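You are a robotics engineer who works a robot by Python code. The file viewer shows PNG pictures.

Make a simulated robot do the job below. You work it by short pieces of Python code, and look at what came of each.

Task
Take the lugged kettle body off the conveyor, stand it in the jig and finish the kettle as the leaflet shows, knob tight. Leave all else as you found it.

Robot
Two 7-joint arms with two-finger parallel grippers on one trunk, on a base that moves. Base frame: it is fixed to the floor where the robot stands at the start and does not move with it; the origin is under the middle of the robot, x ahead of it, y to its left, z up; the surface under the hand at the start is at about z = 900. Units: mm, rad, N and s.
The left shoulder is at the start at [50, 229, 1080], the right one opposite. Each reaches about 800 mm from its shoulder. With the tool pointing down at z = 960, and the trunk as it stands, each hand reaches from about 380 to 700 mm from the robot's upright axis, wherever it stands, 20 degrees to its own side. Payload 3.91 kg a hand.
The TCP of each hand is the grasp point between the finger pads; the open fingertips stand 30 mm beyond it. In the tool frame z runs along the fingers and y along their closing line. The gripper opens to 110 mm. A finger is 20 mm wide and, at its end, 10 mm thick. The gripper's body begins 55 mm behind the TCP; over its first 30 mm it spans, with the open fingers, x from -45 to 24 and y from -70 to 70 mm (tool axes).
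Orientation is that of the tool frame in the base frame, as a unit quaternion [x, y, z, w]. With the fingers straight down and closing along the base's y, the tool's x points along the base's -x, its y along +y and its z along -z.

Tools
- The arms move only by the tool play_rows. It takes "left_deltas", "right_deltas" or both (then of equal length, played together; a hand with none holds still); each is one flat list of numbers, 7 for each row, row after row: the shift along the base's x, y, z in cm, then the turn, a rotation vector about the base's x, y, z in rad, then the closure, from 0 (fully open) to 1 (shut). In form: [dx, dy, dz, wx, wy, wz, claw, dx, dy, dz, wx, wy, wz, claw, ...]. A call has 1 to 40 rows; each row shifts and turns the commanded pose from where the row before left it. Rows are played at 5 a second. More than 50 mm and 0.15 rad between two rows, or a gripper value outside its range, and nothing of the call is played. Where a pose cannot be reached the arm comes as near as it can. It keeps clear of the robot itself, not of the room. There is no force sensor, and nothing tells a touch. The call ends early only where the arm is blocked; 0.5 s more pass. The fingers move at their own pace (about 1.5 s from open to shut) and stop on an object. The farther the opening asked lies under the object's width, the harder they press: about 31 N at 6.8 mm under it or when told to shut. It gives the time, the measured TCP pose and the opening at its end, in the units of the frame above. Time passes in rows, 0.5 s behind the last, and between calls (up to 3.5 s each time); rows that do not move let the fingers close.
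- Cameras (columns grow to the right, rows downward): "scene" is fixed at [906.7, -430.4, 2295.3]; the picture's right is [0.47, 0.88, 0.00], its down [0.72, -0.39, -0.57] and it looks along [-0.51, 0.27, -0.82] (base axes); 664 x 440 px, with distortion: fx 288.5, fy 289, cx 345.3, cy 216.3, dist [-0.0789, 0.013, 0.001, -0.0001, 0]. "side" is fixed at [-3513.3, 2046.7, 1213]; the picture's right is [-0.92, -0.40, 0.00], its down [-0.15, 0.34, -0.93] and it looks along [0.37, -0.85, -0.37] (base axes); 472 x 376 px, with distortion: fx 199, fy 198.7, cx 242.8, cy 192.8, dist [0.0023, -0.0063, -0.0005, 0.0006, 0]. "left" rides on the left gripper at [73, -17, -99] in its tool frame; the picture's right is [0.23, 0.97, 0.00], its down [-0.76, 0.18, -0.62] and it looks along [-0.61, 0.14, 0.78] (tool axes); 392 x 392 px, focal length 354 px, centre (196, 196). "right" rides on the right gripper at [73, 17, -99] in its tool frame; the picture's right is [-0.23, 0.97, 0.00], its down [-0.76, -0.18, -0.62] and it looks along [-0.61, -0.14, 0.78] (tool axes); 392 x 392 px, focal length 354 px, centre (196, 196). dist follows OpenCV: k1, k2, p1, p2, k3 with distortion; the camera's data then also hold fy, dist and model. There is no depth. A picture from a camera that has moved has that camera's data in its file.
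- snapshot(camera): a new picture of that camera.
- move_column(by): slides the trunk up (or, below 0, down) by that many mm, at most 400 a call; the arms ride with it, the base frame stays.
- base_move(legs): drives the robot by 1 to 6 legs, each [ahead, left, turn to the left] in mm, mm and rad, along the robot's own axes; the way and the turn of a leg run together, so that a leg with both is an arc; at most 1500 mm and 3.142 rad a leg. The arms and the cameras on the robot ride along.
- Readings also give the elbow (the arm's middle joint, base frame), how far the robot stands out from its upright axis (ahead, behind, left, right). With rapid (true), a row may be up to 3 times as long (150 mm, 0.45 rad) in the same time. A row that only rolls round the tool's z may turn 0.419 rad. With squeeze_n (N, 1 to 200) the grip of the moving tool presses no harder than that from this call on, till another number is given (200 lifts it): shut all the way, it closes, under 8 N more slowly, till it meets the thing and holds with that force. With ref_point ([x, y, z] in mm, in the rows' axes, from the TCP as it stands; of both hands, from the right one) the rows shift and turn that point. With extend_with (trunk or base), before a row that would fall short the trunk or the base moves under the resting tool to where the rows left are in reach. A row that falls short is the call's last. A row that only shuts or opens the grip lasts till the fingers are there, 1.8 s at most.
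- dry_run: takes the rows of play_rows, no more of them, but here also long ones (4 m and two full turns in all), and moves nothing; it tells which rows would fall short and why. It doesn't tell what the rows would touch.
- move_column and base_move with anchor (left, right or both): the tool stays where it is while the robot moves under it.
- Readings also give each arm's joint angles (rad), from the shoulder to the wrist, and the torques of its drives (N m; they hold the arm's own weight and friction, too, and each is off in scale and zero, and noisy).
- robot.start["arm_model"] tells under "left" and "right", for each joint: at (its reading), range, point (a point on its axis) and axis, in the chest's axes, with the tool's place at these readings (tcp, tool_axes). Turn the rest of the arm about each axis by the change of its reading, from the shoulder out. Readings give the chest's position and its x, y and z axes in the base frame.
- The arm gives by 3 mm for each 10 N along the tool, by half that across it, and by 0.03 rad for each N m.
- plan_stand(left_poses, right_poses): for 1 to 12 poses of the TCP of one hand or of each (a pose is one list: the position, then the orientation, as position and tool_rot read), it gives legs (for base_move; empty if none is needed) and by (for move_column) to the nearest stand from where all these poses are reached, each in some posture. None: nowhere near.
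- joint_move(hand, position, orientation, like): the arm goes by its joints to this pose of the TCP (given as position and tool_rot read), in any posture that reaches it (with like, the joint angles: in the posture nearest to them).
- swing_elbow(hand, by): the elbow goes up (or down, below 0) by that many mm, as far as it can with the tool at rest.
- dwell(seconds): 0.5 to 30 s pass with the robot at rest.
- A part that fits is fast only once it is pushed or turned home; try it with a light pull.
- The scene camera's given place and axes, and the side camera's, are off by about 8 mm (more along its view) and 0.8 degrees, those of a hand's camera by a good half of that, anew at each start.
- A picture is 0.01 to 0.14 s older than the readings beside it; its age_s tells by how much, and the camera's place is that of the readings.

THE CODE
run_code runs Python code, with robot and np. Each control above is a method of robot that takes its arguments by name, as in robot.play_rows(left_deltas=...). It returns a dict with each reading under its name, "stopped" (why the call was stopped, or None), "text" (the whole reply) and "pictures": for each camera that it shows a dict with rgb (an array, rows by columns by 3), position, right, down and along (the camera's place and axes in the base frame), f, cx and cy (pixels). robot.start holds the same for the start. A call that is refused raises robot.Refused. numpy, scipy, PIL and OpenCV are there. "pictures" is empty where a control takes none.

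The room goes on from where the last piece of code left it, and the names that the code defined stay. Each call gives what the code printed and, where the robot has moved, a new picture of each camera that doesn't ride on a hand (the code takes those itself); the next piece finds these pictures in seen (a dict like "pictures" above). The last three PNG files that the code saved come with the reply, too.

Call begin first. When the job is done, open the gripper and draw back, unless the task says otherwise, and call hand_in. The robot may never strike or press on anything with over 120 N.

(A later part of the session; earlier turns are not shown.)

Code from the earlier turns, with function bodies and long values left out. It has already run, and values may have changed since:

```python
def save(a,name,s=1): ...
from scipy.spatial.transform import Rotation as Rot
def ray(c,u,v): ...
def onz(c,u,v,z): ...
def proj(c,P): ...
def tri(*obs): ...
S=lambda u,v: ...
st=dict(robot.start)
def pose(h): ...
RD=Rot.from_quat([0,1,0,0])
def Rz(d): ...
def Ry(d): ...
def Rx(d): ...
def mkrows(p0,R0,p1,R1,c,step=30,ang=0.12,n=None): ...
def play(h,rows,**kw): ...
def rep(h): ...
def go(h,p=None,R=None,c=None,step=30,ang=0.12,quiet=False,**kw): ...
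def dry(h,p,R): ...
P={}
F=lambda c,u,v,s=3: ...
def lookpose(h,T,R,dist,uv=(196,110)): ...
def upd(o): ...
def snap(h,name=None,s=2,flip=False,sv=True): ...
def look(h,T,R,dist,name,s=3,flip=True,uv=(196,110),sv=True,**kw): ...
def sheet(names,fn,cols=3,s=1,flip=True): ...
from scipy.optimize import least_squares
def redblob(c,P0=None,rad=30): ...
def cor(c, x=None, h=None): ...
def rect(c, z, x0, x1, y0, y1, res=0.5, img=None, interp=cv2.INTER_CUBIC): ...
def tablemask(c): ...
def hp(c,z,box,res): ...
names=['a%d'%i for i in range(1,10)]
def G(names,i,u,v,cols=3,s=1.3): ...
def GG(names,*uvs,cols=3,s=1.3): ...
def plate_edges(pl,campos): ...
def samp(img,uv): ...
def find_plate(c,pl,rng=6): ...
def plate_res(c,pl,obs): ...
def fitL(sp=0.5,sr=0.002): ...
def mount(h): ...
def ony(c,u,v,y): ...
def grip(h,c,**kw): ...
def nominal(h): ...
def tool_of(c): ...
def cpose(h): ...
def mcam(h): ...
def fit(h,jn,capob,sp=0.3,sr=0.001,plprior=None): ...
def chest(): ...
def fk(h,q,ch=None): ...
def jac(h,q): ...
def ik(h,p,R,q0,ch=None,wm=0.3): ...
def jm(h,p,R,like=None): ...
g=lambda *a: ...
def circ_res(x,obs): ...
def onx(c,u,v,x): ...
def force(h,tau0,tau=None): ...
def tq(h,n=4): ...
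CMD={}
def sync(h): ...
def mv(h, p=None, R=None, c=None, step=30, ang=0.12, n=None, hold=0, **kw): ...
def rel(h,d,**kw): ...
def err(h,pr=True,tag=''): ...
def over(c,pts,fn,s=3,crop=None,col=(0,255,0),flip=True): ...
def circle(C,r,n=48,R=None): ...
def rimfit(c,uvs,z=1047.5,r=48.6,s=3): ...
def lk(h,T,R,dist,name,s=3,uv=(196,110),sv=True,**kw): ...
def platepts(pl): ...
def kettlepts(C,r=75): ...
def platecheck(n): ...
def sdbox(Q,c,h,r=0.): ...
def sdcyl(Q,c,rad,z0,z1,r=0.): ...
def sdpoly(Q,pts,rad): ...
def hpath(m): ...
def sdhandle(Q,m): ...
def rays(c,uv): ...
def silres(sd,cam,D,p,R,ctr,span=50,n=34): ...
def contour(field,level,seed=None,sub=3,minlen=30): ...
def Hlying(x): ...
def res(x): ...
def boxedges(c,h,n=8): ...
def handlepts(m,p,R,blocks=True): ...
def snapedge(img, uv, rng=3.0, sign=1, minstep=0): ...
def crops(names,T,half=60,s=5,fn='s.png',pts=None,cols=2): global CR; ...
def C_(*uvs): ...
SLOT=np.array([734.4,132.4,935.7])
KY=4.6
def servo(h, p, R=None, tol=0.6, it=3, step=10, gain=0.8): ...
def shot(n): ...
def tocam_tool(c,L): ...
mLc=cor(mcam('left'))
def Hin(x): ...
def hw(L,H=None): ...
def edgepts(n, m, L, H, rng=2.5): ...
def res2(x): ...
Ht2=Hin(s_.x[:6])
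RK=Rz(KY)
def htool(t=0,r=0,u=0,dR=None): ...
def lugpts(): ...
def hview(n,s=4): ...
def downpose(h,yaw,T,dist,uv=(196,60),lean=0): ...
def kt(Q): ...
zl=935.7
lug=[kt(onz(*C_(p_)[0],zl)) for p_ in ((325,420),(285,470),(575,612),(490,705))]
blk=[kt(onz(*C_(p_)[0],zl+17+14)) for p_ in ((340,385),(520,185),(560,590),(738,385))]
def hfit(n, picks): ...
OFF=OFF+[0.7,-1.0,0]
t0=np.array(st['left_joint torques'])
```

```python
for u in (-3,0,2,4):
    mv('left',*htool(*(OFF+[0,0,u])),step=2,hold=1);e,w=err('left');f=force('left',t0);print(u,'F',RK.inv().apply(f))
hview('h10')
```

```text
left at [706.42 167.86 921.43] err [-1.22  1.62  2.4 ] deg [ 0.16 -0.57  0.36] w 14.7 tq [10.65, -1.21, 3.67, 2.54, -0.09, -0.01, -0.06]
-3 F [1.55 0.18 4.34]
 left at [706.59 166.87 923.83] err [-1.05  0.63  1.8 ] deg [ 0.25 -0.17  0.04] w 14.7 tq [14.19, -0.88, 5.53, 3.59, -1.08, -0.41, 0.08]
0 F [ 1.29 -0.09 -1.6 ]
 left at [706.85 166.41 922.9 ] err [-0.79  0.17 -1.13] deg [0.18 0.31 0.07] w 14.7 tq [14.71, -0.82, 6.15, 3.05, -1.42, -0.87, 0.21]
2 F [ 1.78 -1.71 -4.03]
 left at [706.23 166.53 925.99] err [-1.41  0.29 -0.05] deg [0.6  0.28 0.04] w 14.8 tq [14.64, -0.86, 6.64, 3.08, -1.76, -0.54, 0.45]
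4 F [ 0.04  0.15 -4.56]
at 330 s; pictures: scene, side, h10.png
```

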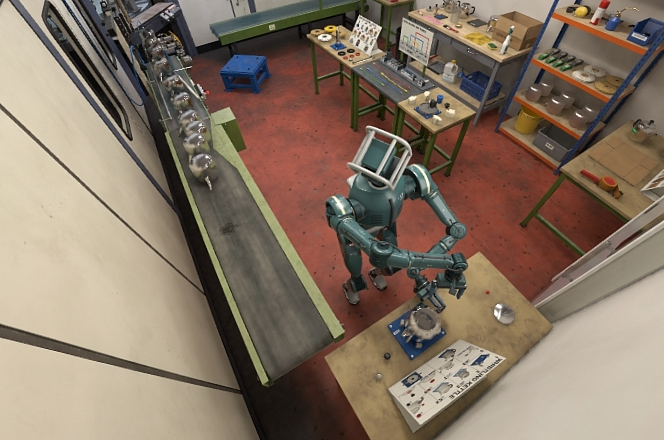

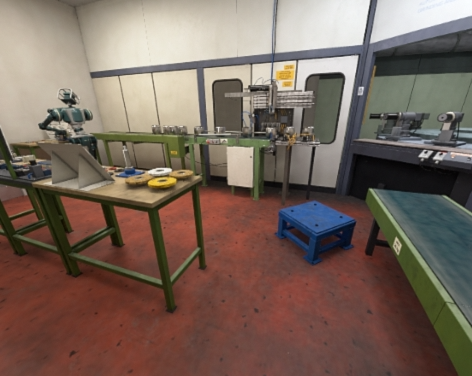

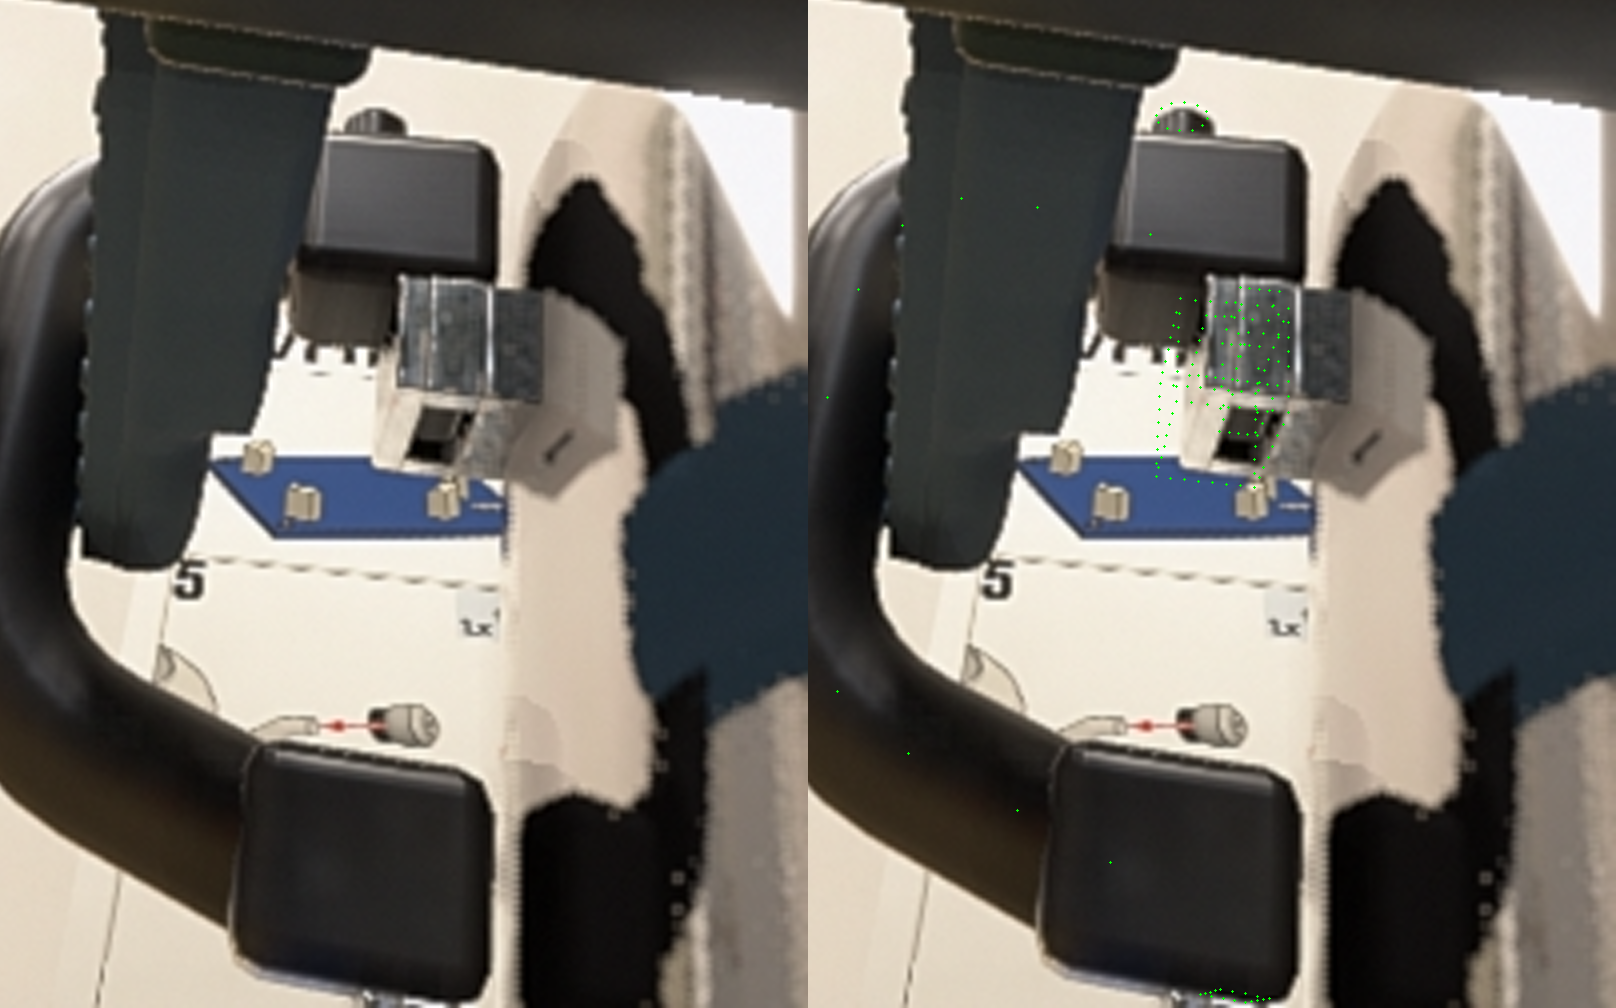

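```python
for u in (1,-2,-6,-2):
    mv('left',*htool(*(OFF+[0,0,u])),step=2,hold=1);f=force('left',t0);print(u,'F',RK.inv().apply(f))
grip('left',1-27/110);hview('h11')
tz=CMD['left'][1].apply([0,0,1])
rel('left',-tz*20,step=7);rel('left',-tz*25+[0,0,5],step=15)
rel('left',[-10,90,60],step=25)
mv('right',[700,30,1140],Rz(100)*RD);mv('right',[660,-150,1130],Rz(10)*RD)
mv('left',[690,300,1040],RD,c=0.5,ang=.1);rep('left');print(st['left_elbow'])
```

```text
1 F [-0.22  0.58 -2.16]
-2 F [0.79 0.32 1.81]
-6 F [ 0.88  3.   10.2 ]
-2 F [0.88 1.23 3.89]
left width 26.5
left p [ 689.1  303.3 1041.2] x [-1.  0.  0.] y [-0.  1. -0.] z [-0. -0. -1.] w 54.5 q [ 1.47  0.64 -1.38  1.46  1.48 -1.69  0.82] t 345.6
[472.0, 509.1, 1195.9]
at 346 s; pictures: scene, side, h11.png
```

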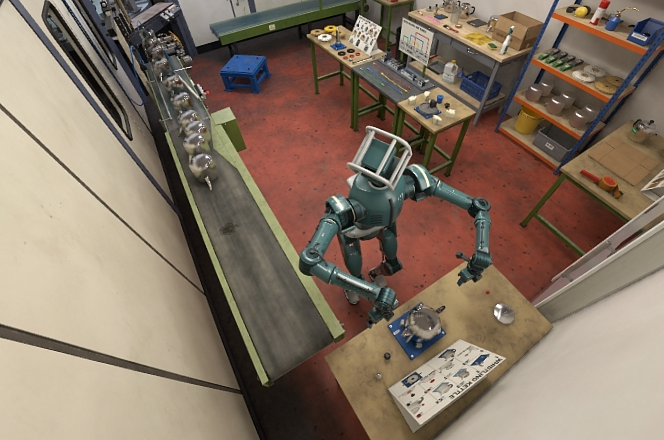

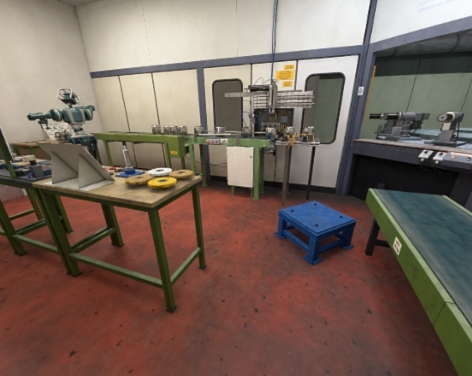

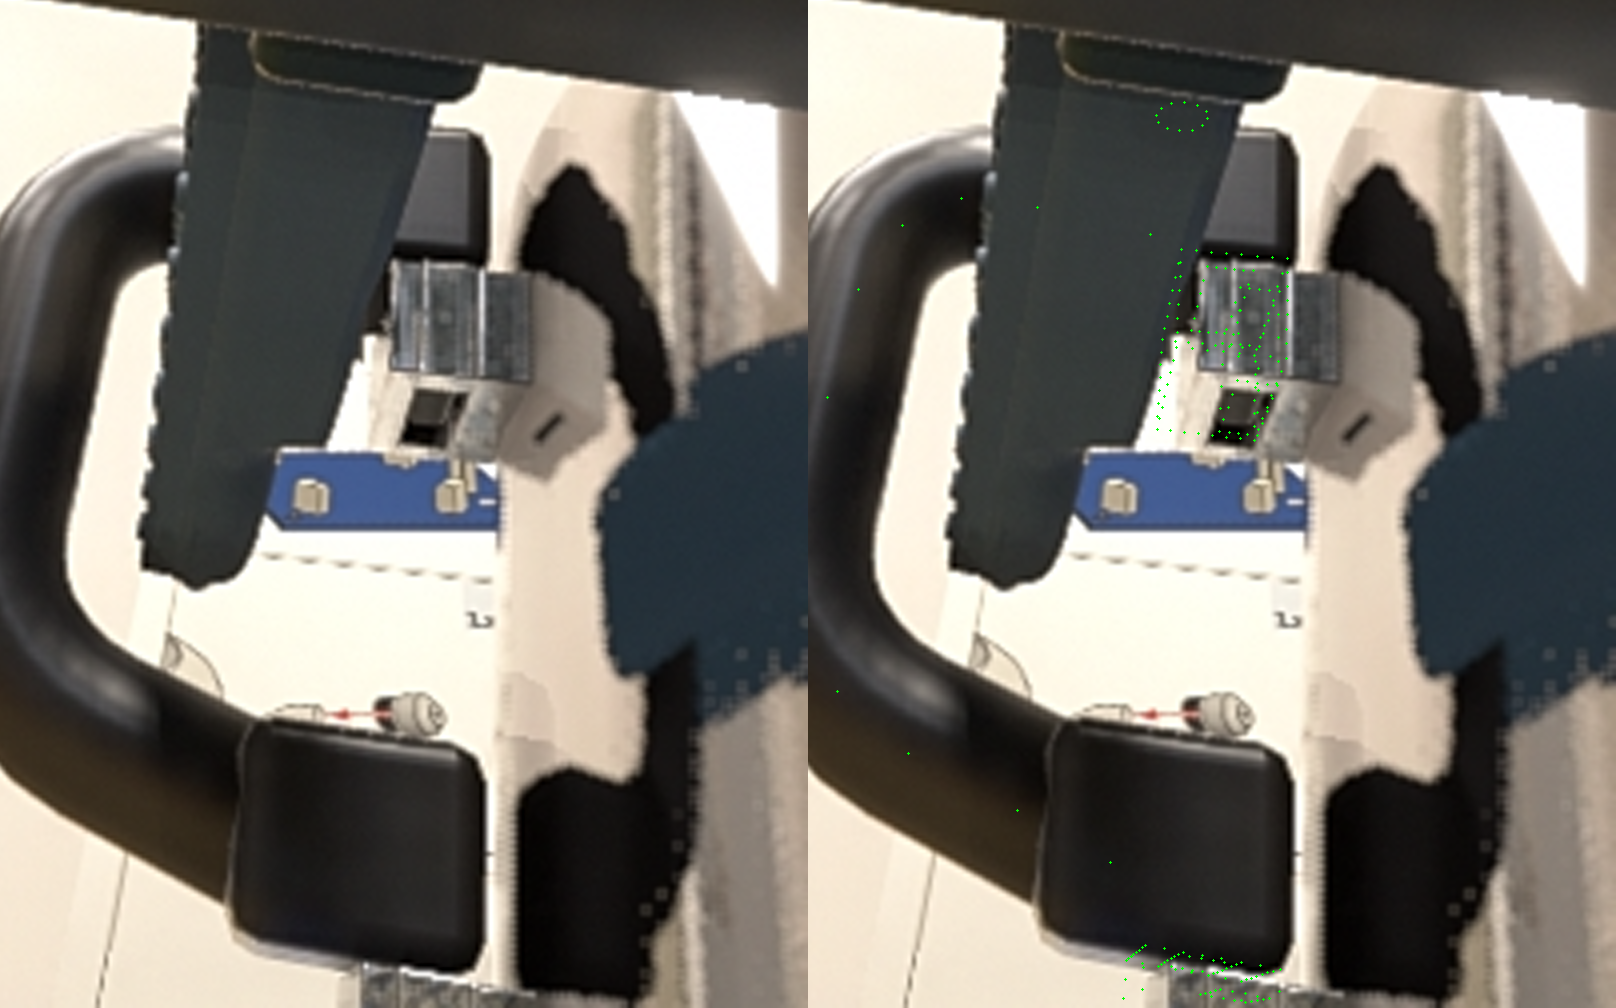

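```python
def sdrev(Q,prof):
    # solid of revolution about z, convex or not; prof: (r,z) from the axis at the bottom to the axis at the top
    p=np.stack([np.hypot(Q[...,0],Q[...,1]),Q[...,2]],-1);V_=np.array(prof,float);best=np.full(p.shape[:-1],1e9);ins=np.zeros(p.shape[:-1],bool)
    for a,b in zip(V_[:-1],V_[1:]):
        ab=b-a;t=np.clip(((p-a)@ab)/(ab@ab+1e-12),0,1);best=np.minimum(best,np.linalg.norm(p-a-t[...,None]*ab,axis=-1))
        if abs(ab[1])>1e-9:
            ins^=((a[1]>p[...,1])!=(b[1]>p[...,1]))&(p[...,0]<a[0]+(p[...,1]-a[1])*ab[0]/ab[1])
    return np.where(ins,-best,best)
def redfield(c):
    a=c['rgb'].astype(float);return a[...,1]
def redcont(c,T,sub=1):
    a=c['rgb'].astype(float);m=(a[...,0]-np.maximum(a[...,1],a[...,2]))/(a[...,0]+10)
    uv=contour(m,.42,proj(c,T),sub);return snapedge(a[...,1],uv,1.6,1,5)
cob=[]
for n in names[1:]:
    c=cor(P[n]);uv=redcont(c,[767.6,478.4,826]);cob.append((c,rays(c,uv)))
I3=Rot.identity()
def capprof(x): return [(0,0),(x[0],0),(x[0],x[2]),(x[1],x[3]),(0,x[3])]
def res3(x):
    nz=x[7:].reshape(-1,3)
    return np.concatenate([silres(lambda Q:sdrev(Q,capprof(x[3:7])),c['position']+nz[i],D,x[:3],I3,[0,0,6],14,15)/.25 for i,(c,D) in enumerate(cob)]+[nz.ravel()/.8,[(x[2]-820)/.3]])
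s_=least_squares(res3,np.r_[767.6,478.4,820,8.5,5,10,13,np.zeros(3*len(cob))],loss='soft_l1');print(s_.x[:7],s_.x[7:].reshape(-1,3).std(0))
CAPX=s_.x[:7].copy()
crops(names[1:7],[767.6,478.4,826],24,10,cols=3)
upd(robot.base_move(legs=[[90,30,0]]));sync('left');sync('right');print(st['robot x, y, heading'],st['stands out']);rep('left')
```

```text
[767.27 478.53 819.99   8.29   2.27   9.61  -6.08] [0.44 0.55 0.43]
[248.2, 148.6, -0.012] [577.0, 295.0, 466.0, 504.0]
left p [ 778.1  332.6 1041.7] x [-1.  0.  0.] y [-0.  1. -0.] z [-0. -0. -1.] w 54.5 q [ 1.47  0.64 -1.38  1.46  1.48 -1.69  0.82] t 347.2
at 347 s; pictures: scene, side, s.png
```

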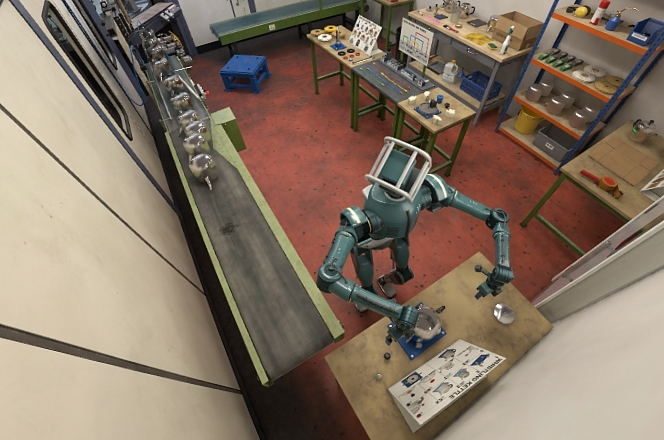

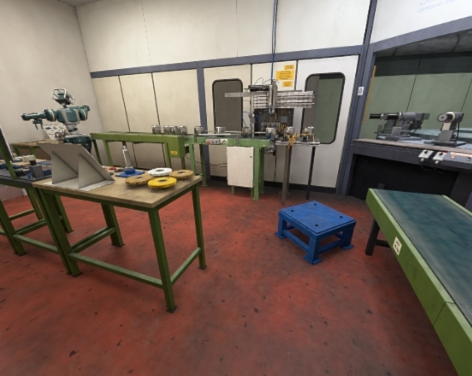

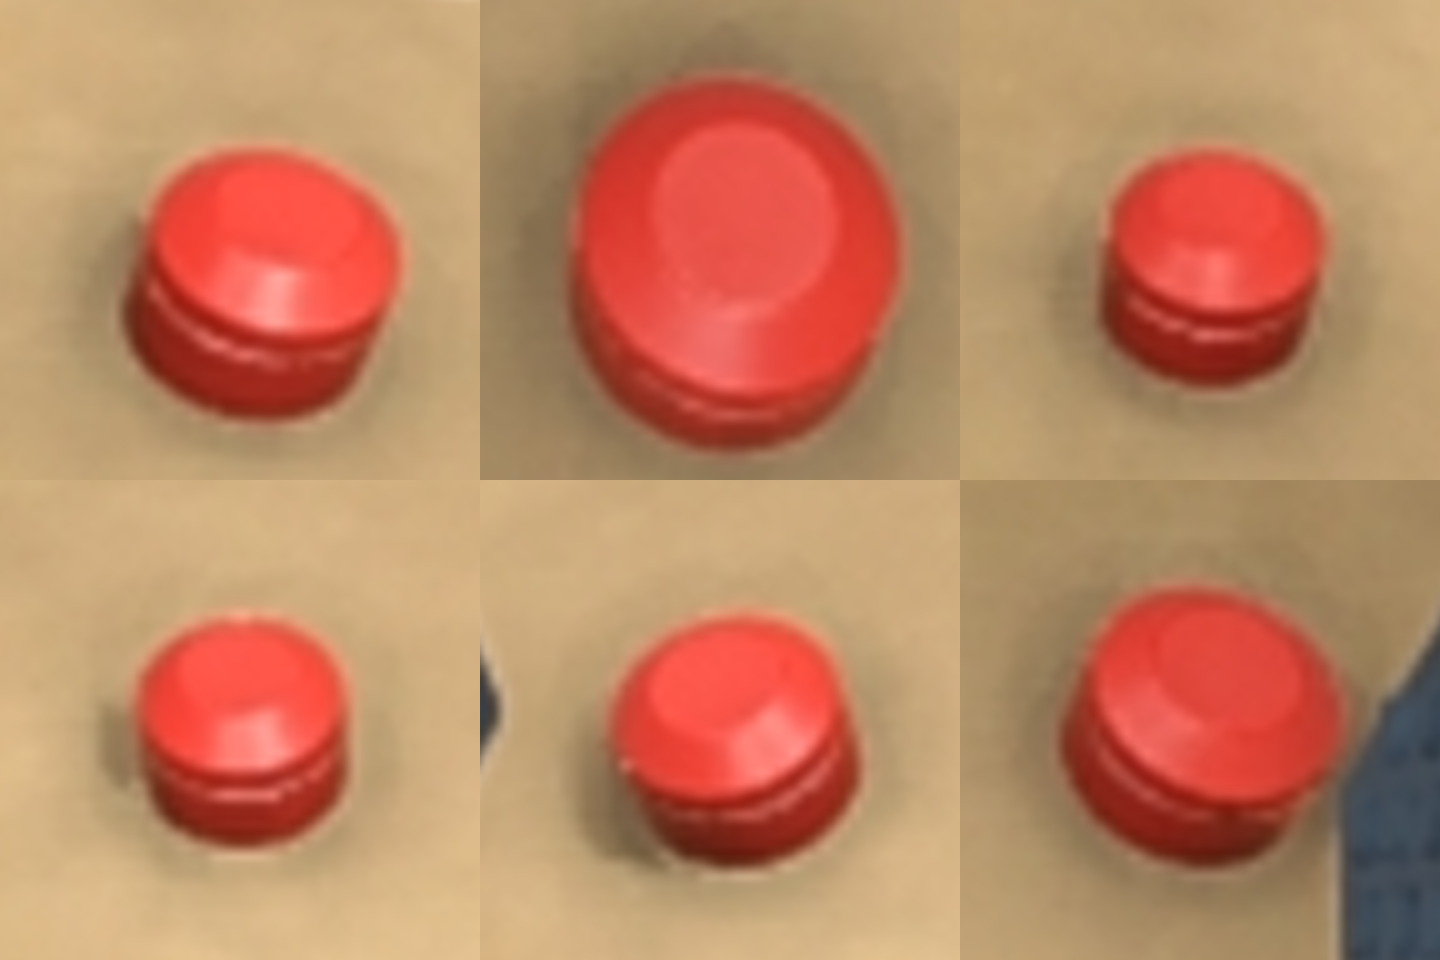

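```python
ERR={'left':[],'right':[]}
_mv=mv
def mv(h,p=None,R=None,**kw):
    o=_mv(h,p,R,**kw);p1,R1_=pose(h);ERR[h].append(np.r_[p1-CMD[h][0],(R1_*CMD[h][1].inv()).as_rotvec()]);return o
def fold(h,k=8,pr=True):
    # free air only: make the kept command agree with the mean of the last readings
    E=np.array(ERR[h][-k:]);e=E.mean(0)
    if pr:print('fold',h,len(E),e[:3],np.degrees(e[3:]),'sd',E[:,:3].std(0))
    CMD[h]=[CMD[h][0]+e[:3],Rot.from_rotvec(e[3:])*CMD[h][1]];ERR[h]=[x-e for x in ERR[h]]
_sync=sync
def sync(h): _sync(h);ERR[h]=[]
def shotat(h,n,sv=False,s=3):
    c=snap(h,n,s,True,sv);p,R=tool_of(c);ERR[h].append(np.r_[p-CMD[h][0],(R*CMD[h][1].inv()).as_rotvec()]);c['cmd']=list(CMD[h]);return c
def lk(h,T,R,dist,name,s=3,uv=(196,110),sv=False,**kw):
    p=lookpose(h,T,R,dist,uv);mv(h,p,R,hold=2,**kw);return shotat(h,name,sv,s)
PEG=SLOT+RK.apply([0,7.8,24.1])
RC=Rz(KY-90)*RD
mv('left',[760,250,1080],Rz(-50)*RD,c=0)
lk('left',PEG,RC,205,'m0');lk('left',PEG,Rz(-30)*Ry(-20)*RD,215,'m1');lk('left',PEG,Rz(-120)*Ry(-25)*RD,205,'m2');lk('left',PEG,Rz(-85)*Ry(-45)*RD,200,'m3')
fold('left')
crops(['m0','m1','m2','m3'],PEG,40,8)
CP=np.array([767.3,478.5,820])
mv('left',[760,330,1030],RC,c=1-32/110);mv('left',CP+[0,0,110],RC);mv('left',CP+[0,0,65],RC,hold=2);c=shotat('left','n0');fold('left')
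over(c,np.r_[circle(CP,8.3),circle(CP+[0,0,10],8.3),circle(CP+[0,0,13],4.6)],'n0.png',5,(120,200,280,360));
```

```text
fold left 8 [ 0.32  1.08 -0.34] [ 0.09  0.   -0.09] sd [0.99 0.74 0.77]
fold left 8 [-0.3   0.45  0.37] [ 0.03 -0.09  0.01] sd [0.84 0.54 0.7 ]
at 363 s; pictures: scene, side, s.png, n0.png
```

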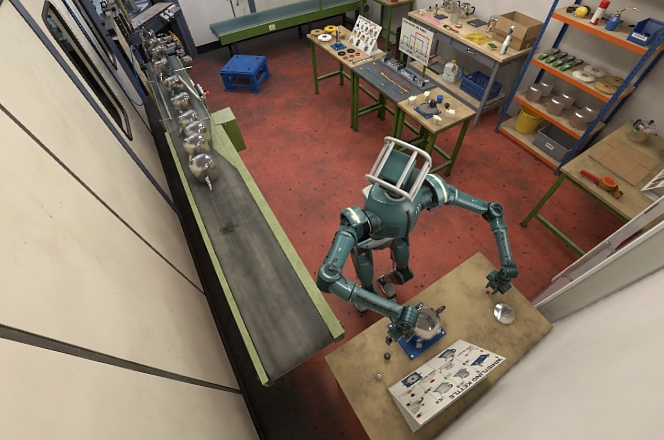

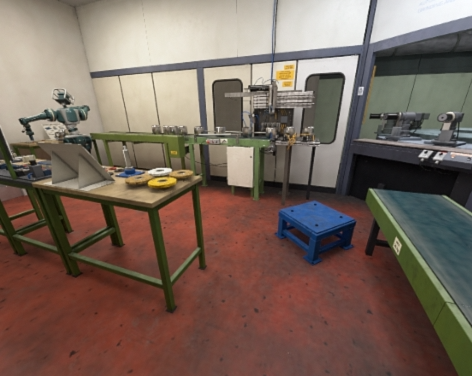

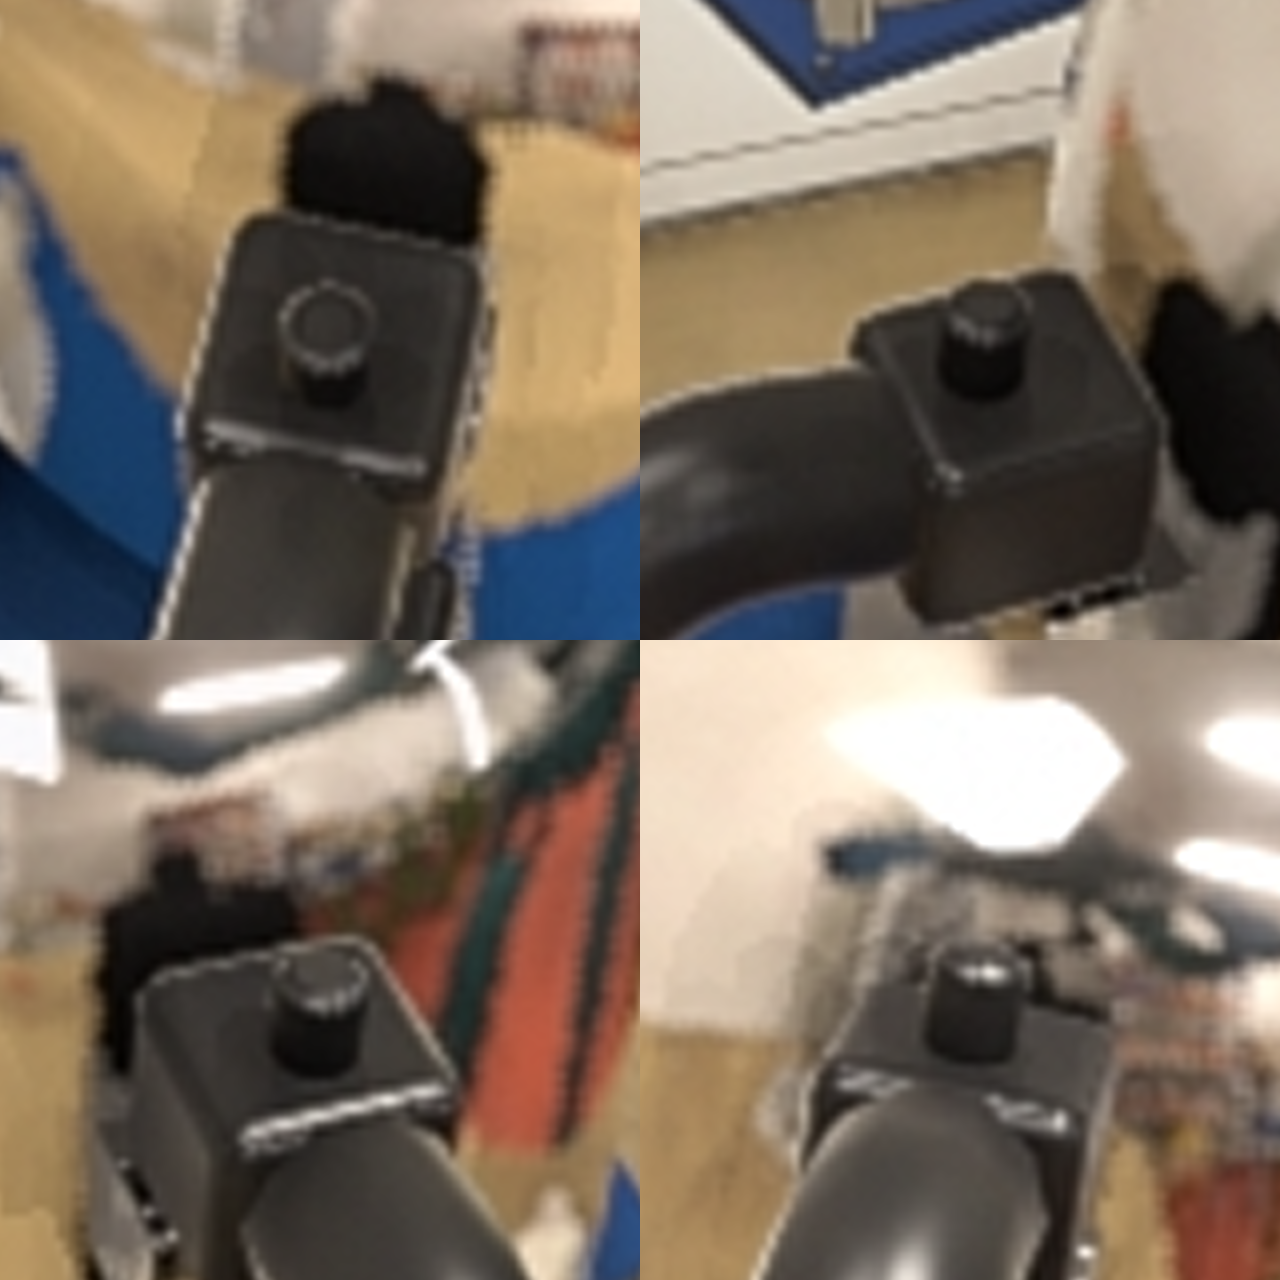

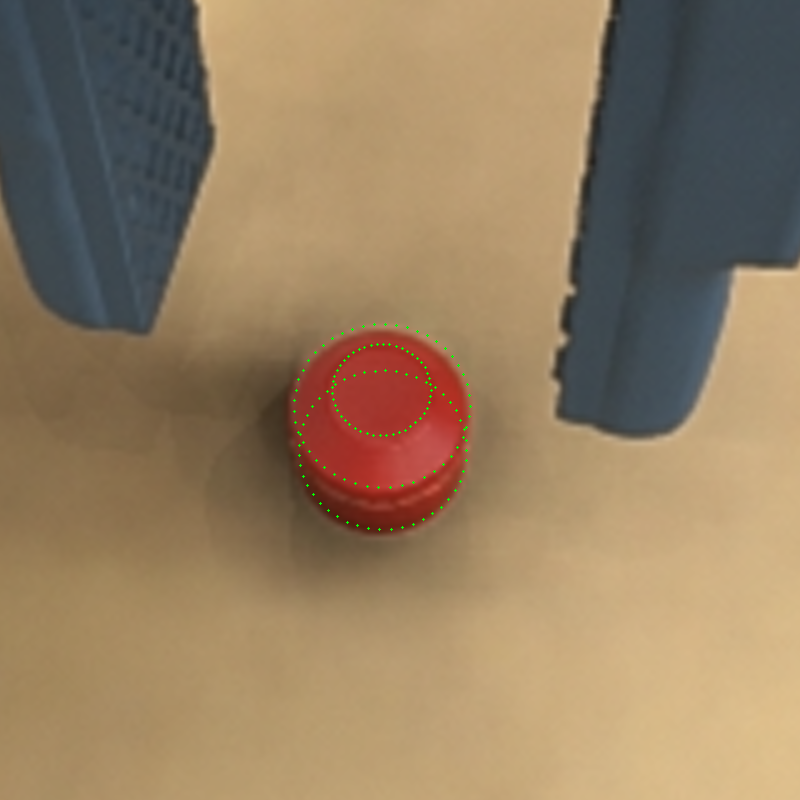

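```python
PEG,e=tri(*C_((327,322),(989,307),(320,977),(980,965)));print(PEG,e)
mv('left',CP+[0,0.4,32.5],RC,step=8,hold=1);t0=np.array(st['left_joint torques']);grip('left',1);shotat('left','n1')
rel('left',[0,0,40],step=10,hold=1);c=shotat('left','n2')
def capinhand(n):
    c=P[n];uv=redcont(dict(mLc,rgb=c['rgb']),[0,0,21]);ctr=proj(mLc,[0,0,26])[0]
    return uv
CT=np.array([0,0,32.5])
def toolpts(c,Q): p,R=tool_of(c);return p+R.apply(Q)
capm=lambda B:np.r_[circle(B,8.3),circle(B-[0,0,9.6],8.3),circle(B-[0,0,12.8],4.6)]
a=over(P['n1'],toolpts(P['n1'],capm(CT)),None,8,(150,200,240,310));b=over(c,toolpts(c,capm(CT)),None,8,(150,200,240,310));save(np.hstack([a,b]),'n2.png')
mv('left',[760,330,1040],RC,step=25);mv('left',PEG+[0,0,32.5+35],RC,step=20);fold('left',4)
mv('left',PEG+[0,0,32.5+24],RC,step=5,hold=2);c=shotat('left','n3')
over(c,np.r_[toolpts(c,capm(CT)),circle(PEG,3,16)],'n3.png',8,(140,210,250,360));
```

```text
[733.97 138.98 959.6 ] [0.42 1.41 1.09 0.56]
left width 16.0
fold left 4 [ 0.23 -0.38  1.11] [ 0.08 -0.05  0.02] sd [0.81 0.36 0.56]
at 372 s; pictures: scene, side, n2.png, n3.png
```

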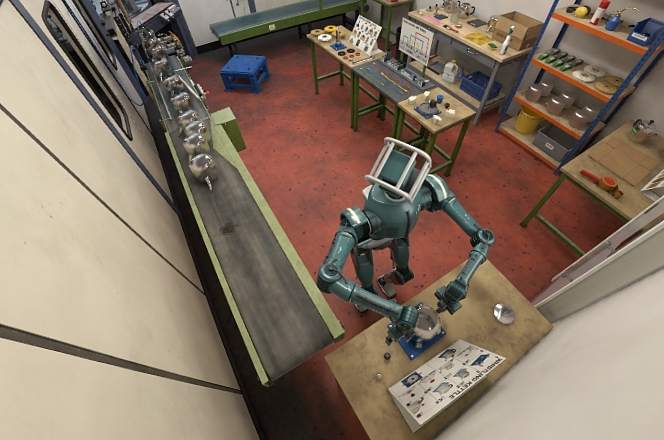

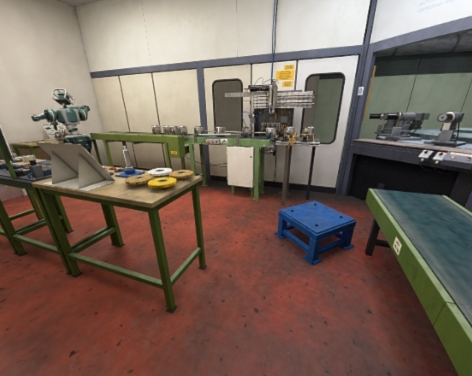

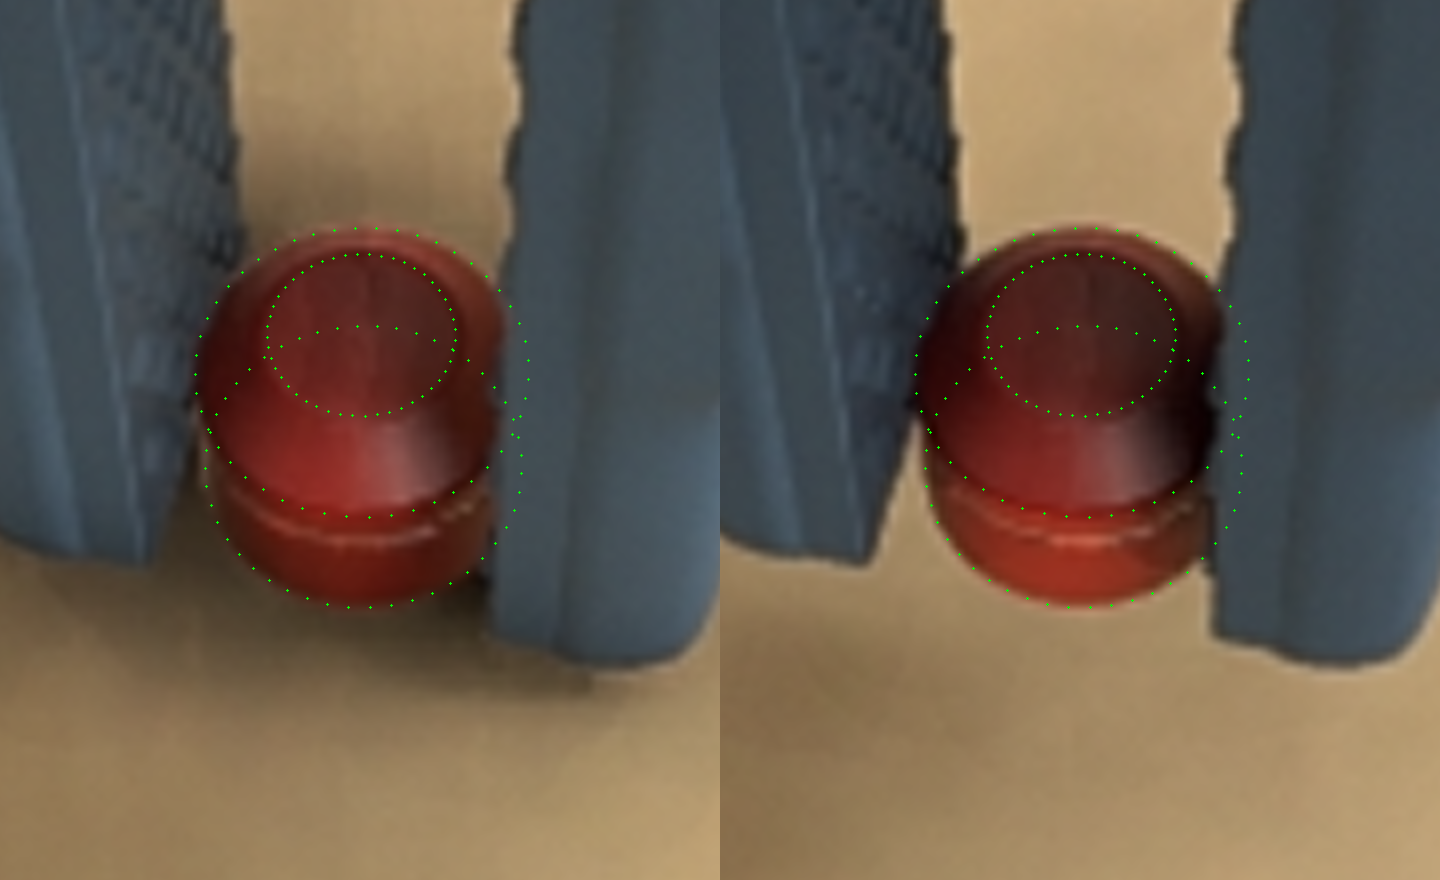

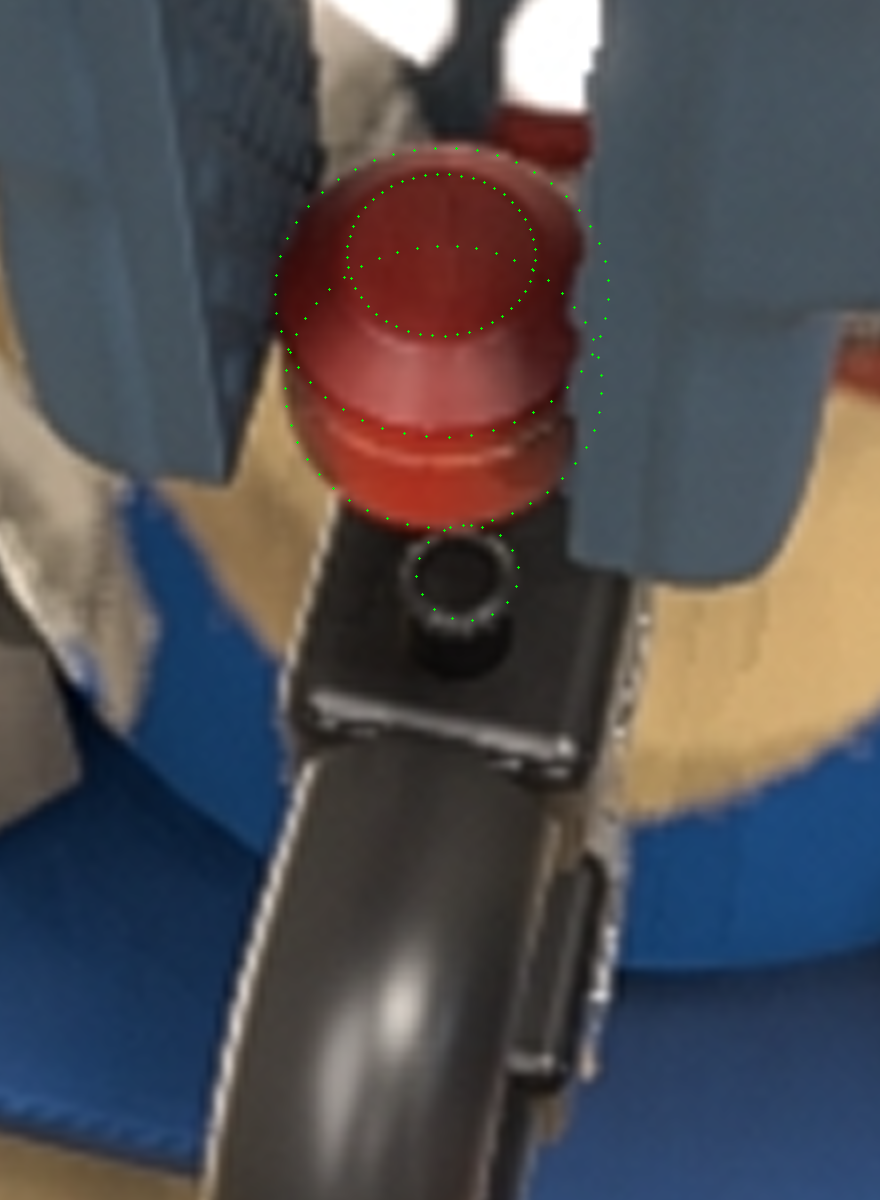

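```python
def crop_uv(u,v,s,crop): return 391-(crop[0]+(u+.5)/s-.5),391-(crop[1]+(v+.5)/s-.5)
Q=onz(mLc,*crop_uv(459,578,8,(140,210)),56.5);print(Q)
PX=PEG+RC.apply([Q[0],Q[1],0]);print(PX)
mv('left',PX+[0,0,32.5+4],RC,step=5,hold=1);t0=np.array(st['left_joint torques']);shotat('left','n4')
for d in (1,-1,-3,-5,-7,-9,-11):
    _mv('left',PX+[0,0,32.5+d],RC,step=2,hold=1);e,w=err('left',False);f=force('left',t0);print(d,'err',e,'F',f)
    if np.linalg.norm(f)>7:break
c=snap('left','n5',sv=False)
save(np.hstack([over(P[n],toolpts(P[n],capm(CT)),None,7,(130,190,260,360)) for n in('n4','n5')]),'n5.png')
```

```text
[-0.32 -0.68 56.5 ]
[733.32 138.6  959.6 ]
1 err [ 0.24  0.21 -1.74] F [-0.41  0.37  0.46]
-1 err [ 0.66 -0.02 -0.84] F [-0.71  0.42  0.84]
-3 err [ 1.17  0.45 -0.84] F [-0.59  0.3   0.88]
-5 err [ 1.65  0.8  -1.64] F [-0.53  0.23  3.13]
-7 err [1.66 0.88 0.2 ] F [-1.57  1.39  9.01]
at 377 s; pictures: scene, side, n5.png
```

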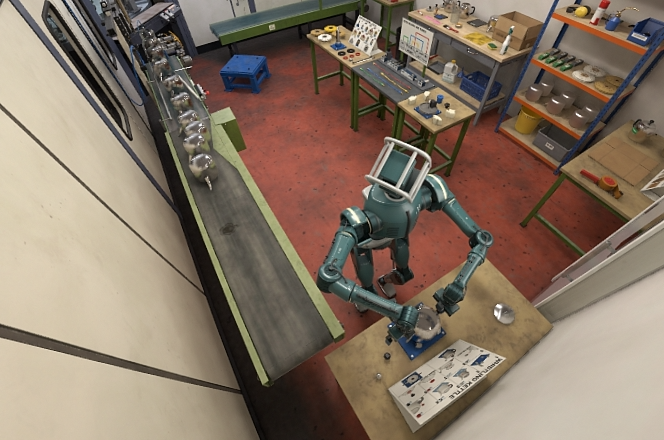

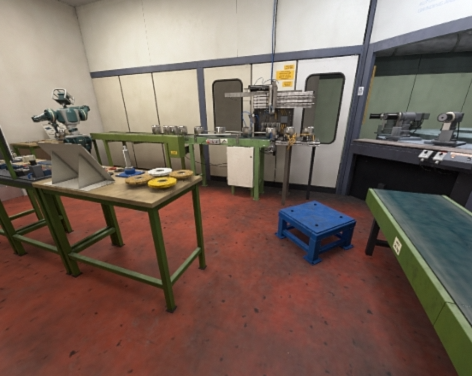

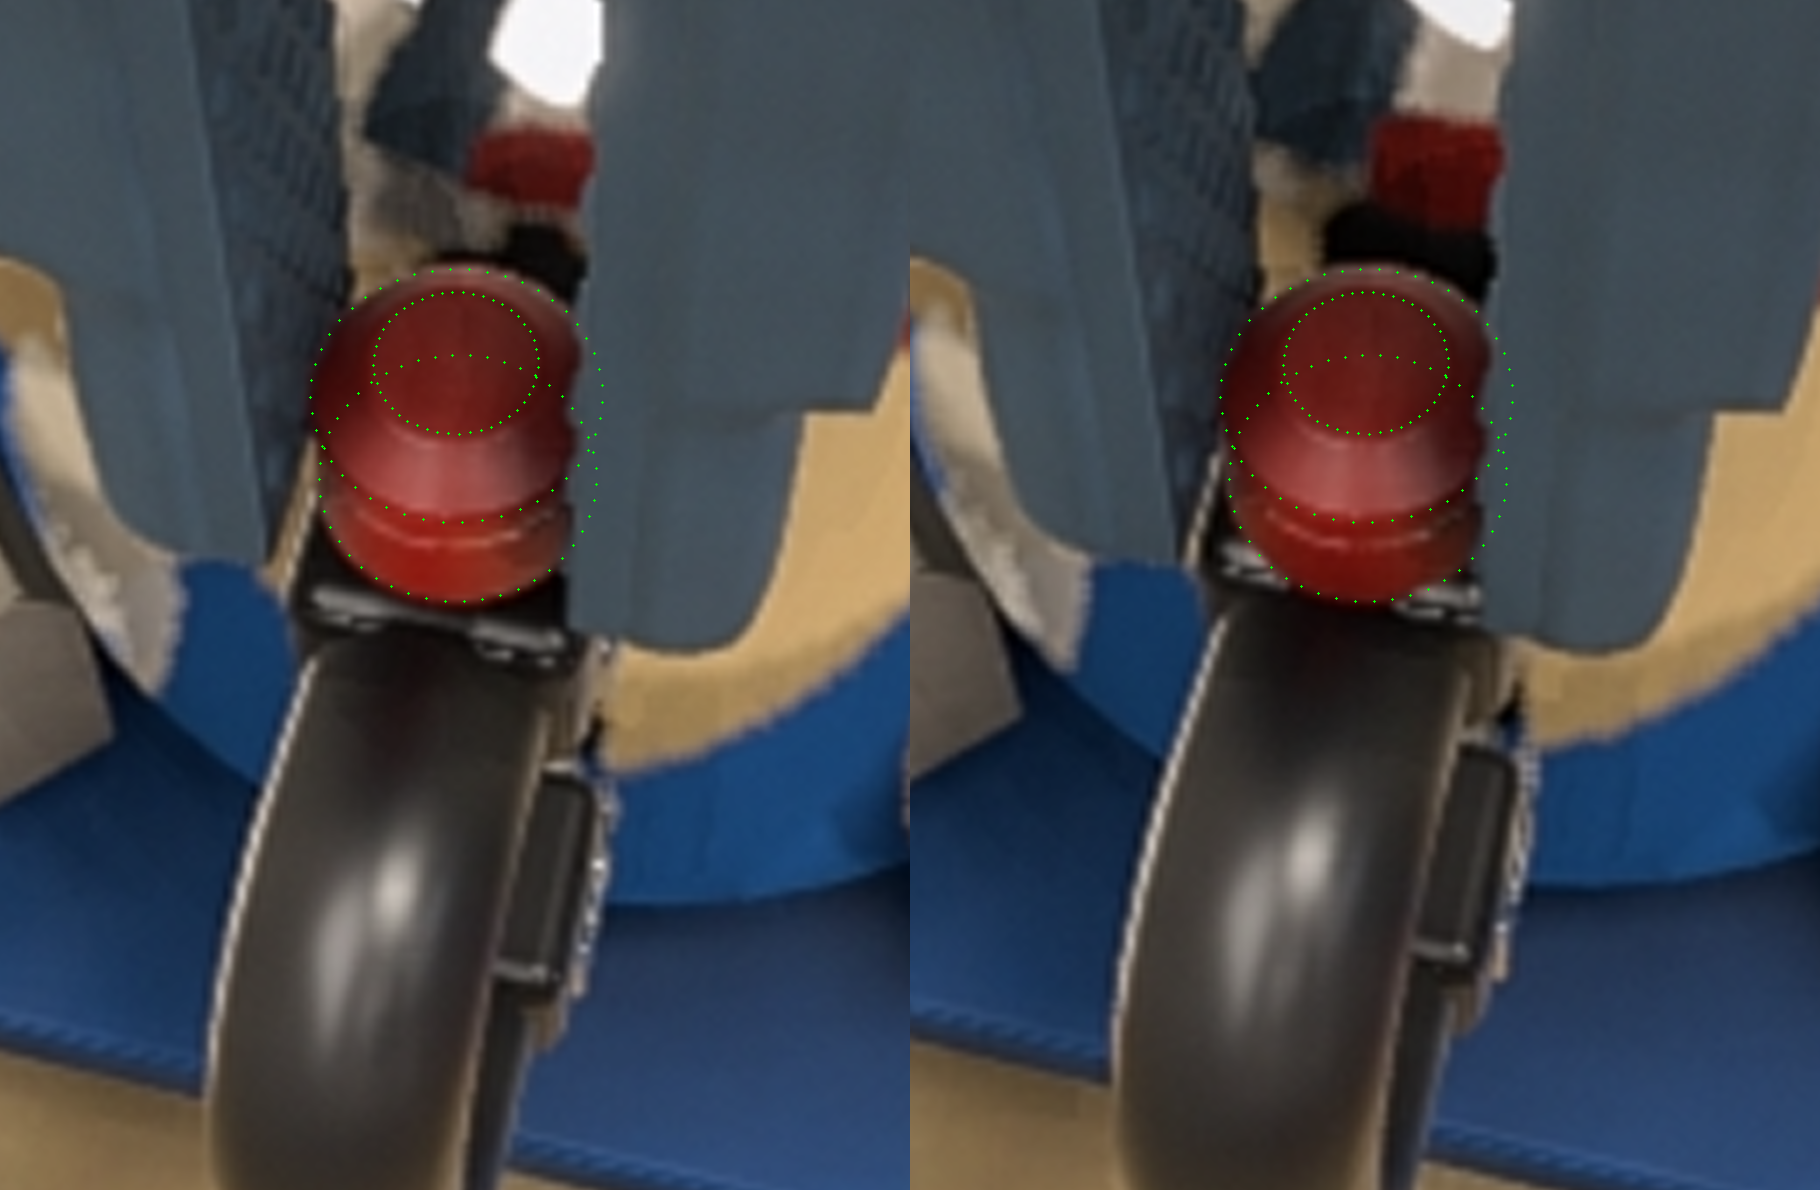

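```python
for d in (-9,-10.5,-7,-4,-2.5):
    _mv('left',PX+[0,0,32.5+d],RC,step=2,hold=1);e,w=err('left',False);f=force('left',t0);print(d,'z',round(d+e[2],1),round(pose('left')[0][2]-PX[2]-32.5,1),'F',f)
    snap('left','n6_%d'%int(-d),sv=False)
save(np.hstack([over(P[n],toolpts(P[n],capm(CT)),None,5,(130,190,260,360)) for n in('n6_10','n6_7','n6_2')]),'n6.png')
```

```text
-9 z -6.4 -5.3 F [-0.63  2.65 10.41]
-10.5 z -6.4 -5.3 F [-0.61  3.19 11.75]
-7 z -6.3 -5.2 F [-0.7   2.84  6.68]
-4 z -5.4 -5.1 F [-0.43  0.08  0.48]
-2.5 z -5.3 -5.0 F [-0.18 -0.25 -2.01]
at 380 s; pictures: scene, side, n6.png
```

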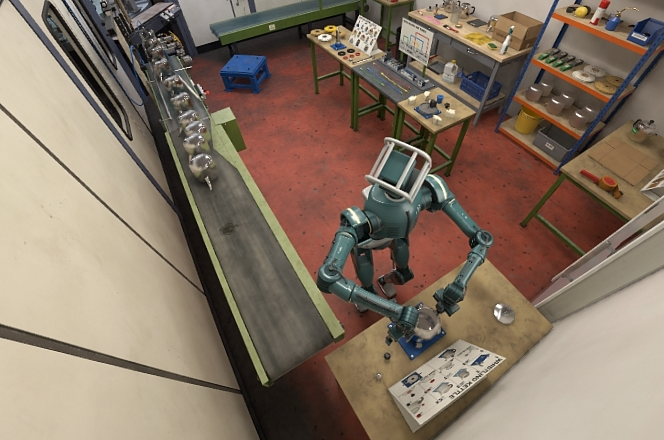

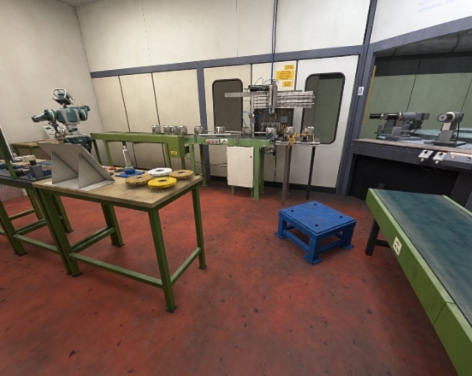

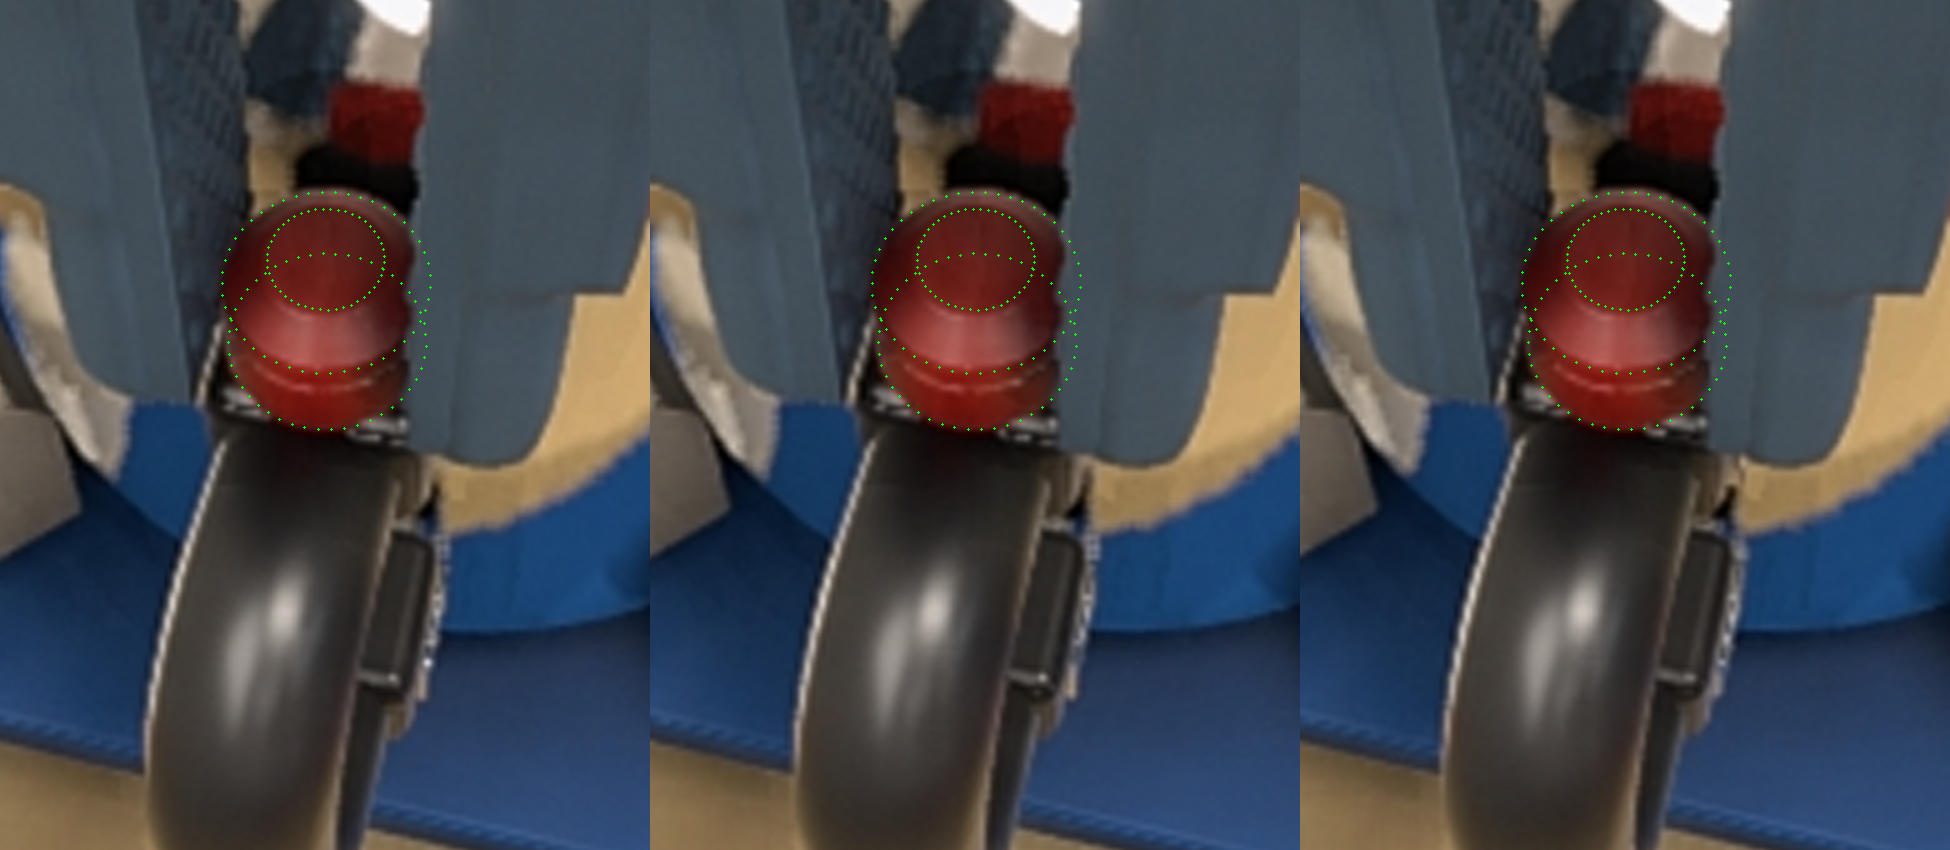

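```python
_mv('left',PX+[0,0,32.5-5.5],RC,step=2);grip('left',1-34/110);rel('left',[0,0,45],step=15)
mv('left',[735,230,1040],RC,c=0)
T_=PEG+[0,0,-8]
lk('left',T_,Rz(-85)*Ry(-60)*RD,200,'m4');lk('left',T_,Rz(-35)*Ry(-60)*RD,215,'m5')
crops(['m4','m5'],T_,45,10)
```

```text
left width 33.8
at 388 s; pictures: scene, side, s.png
```

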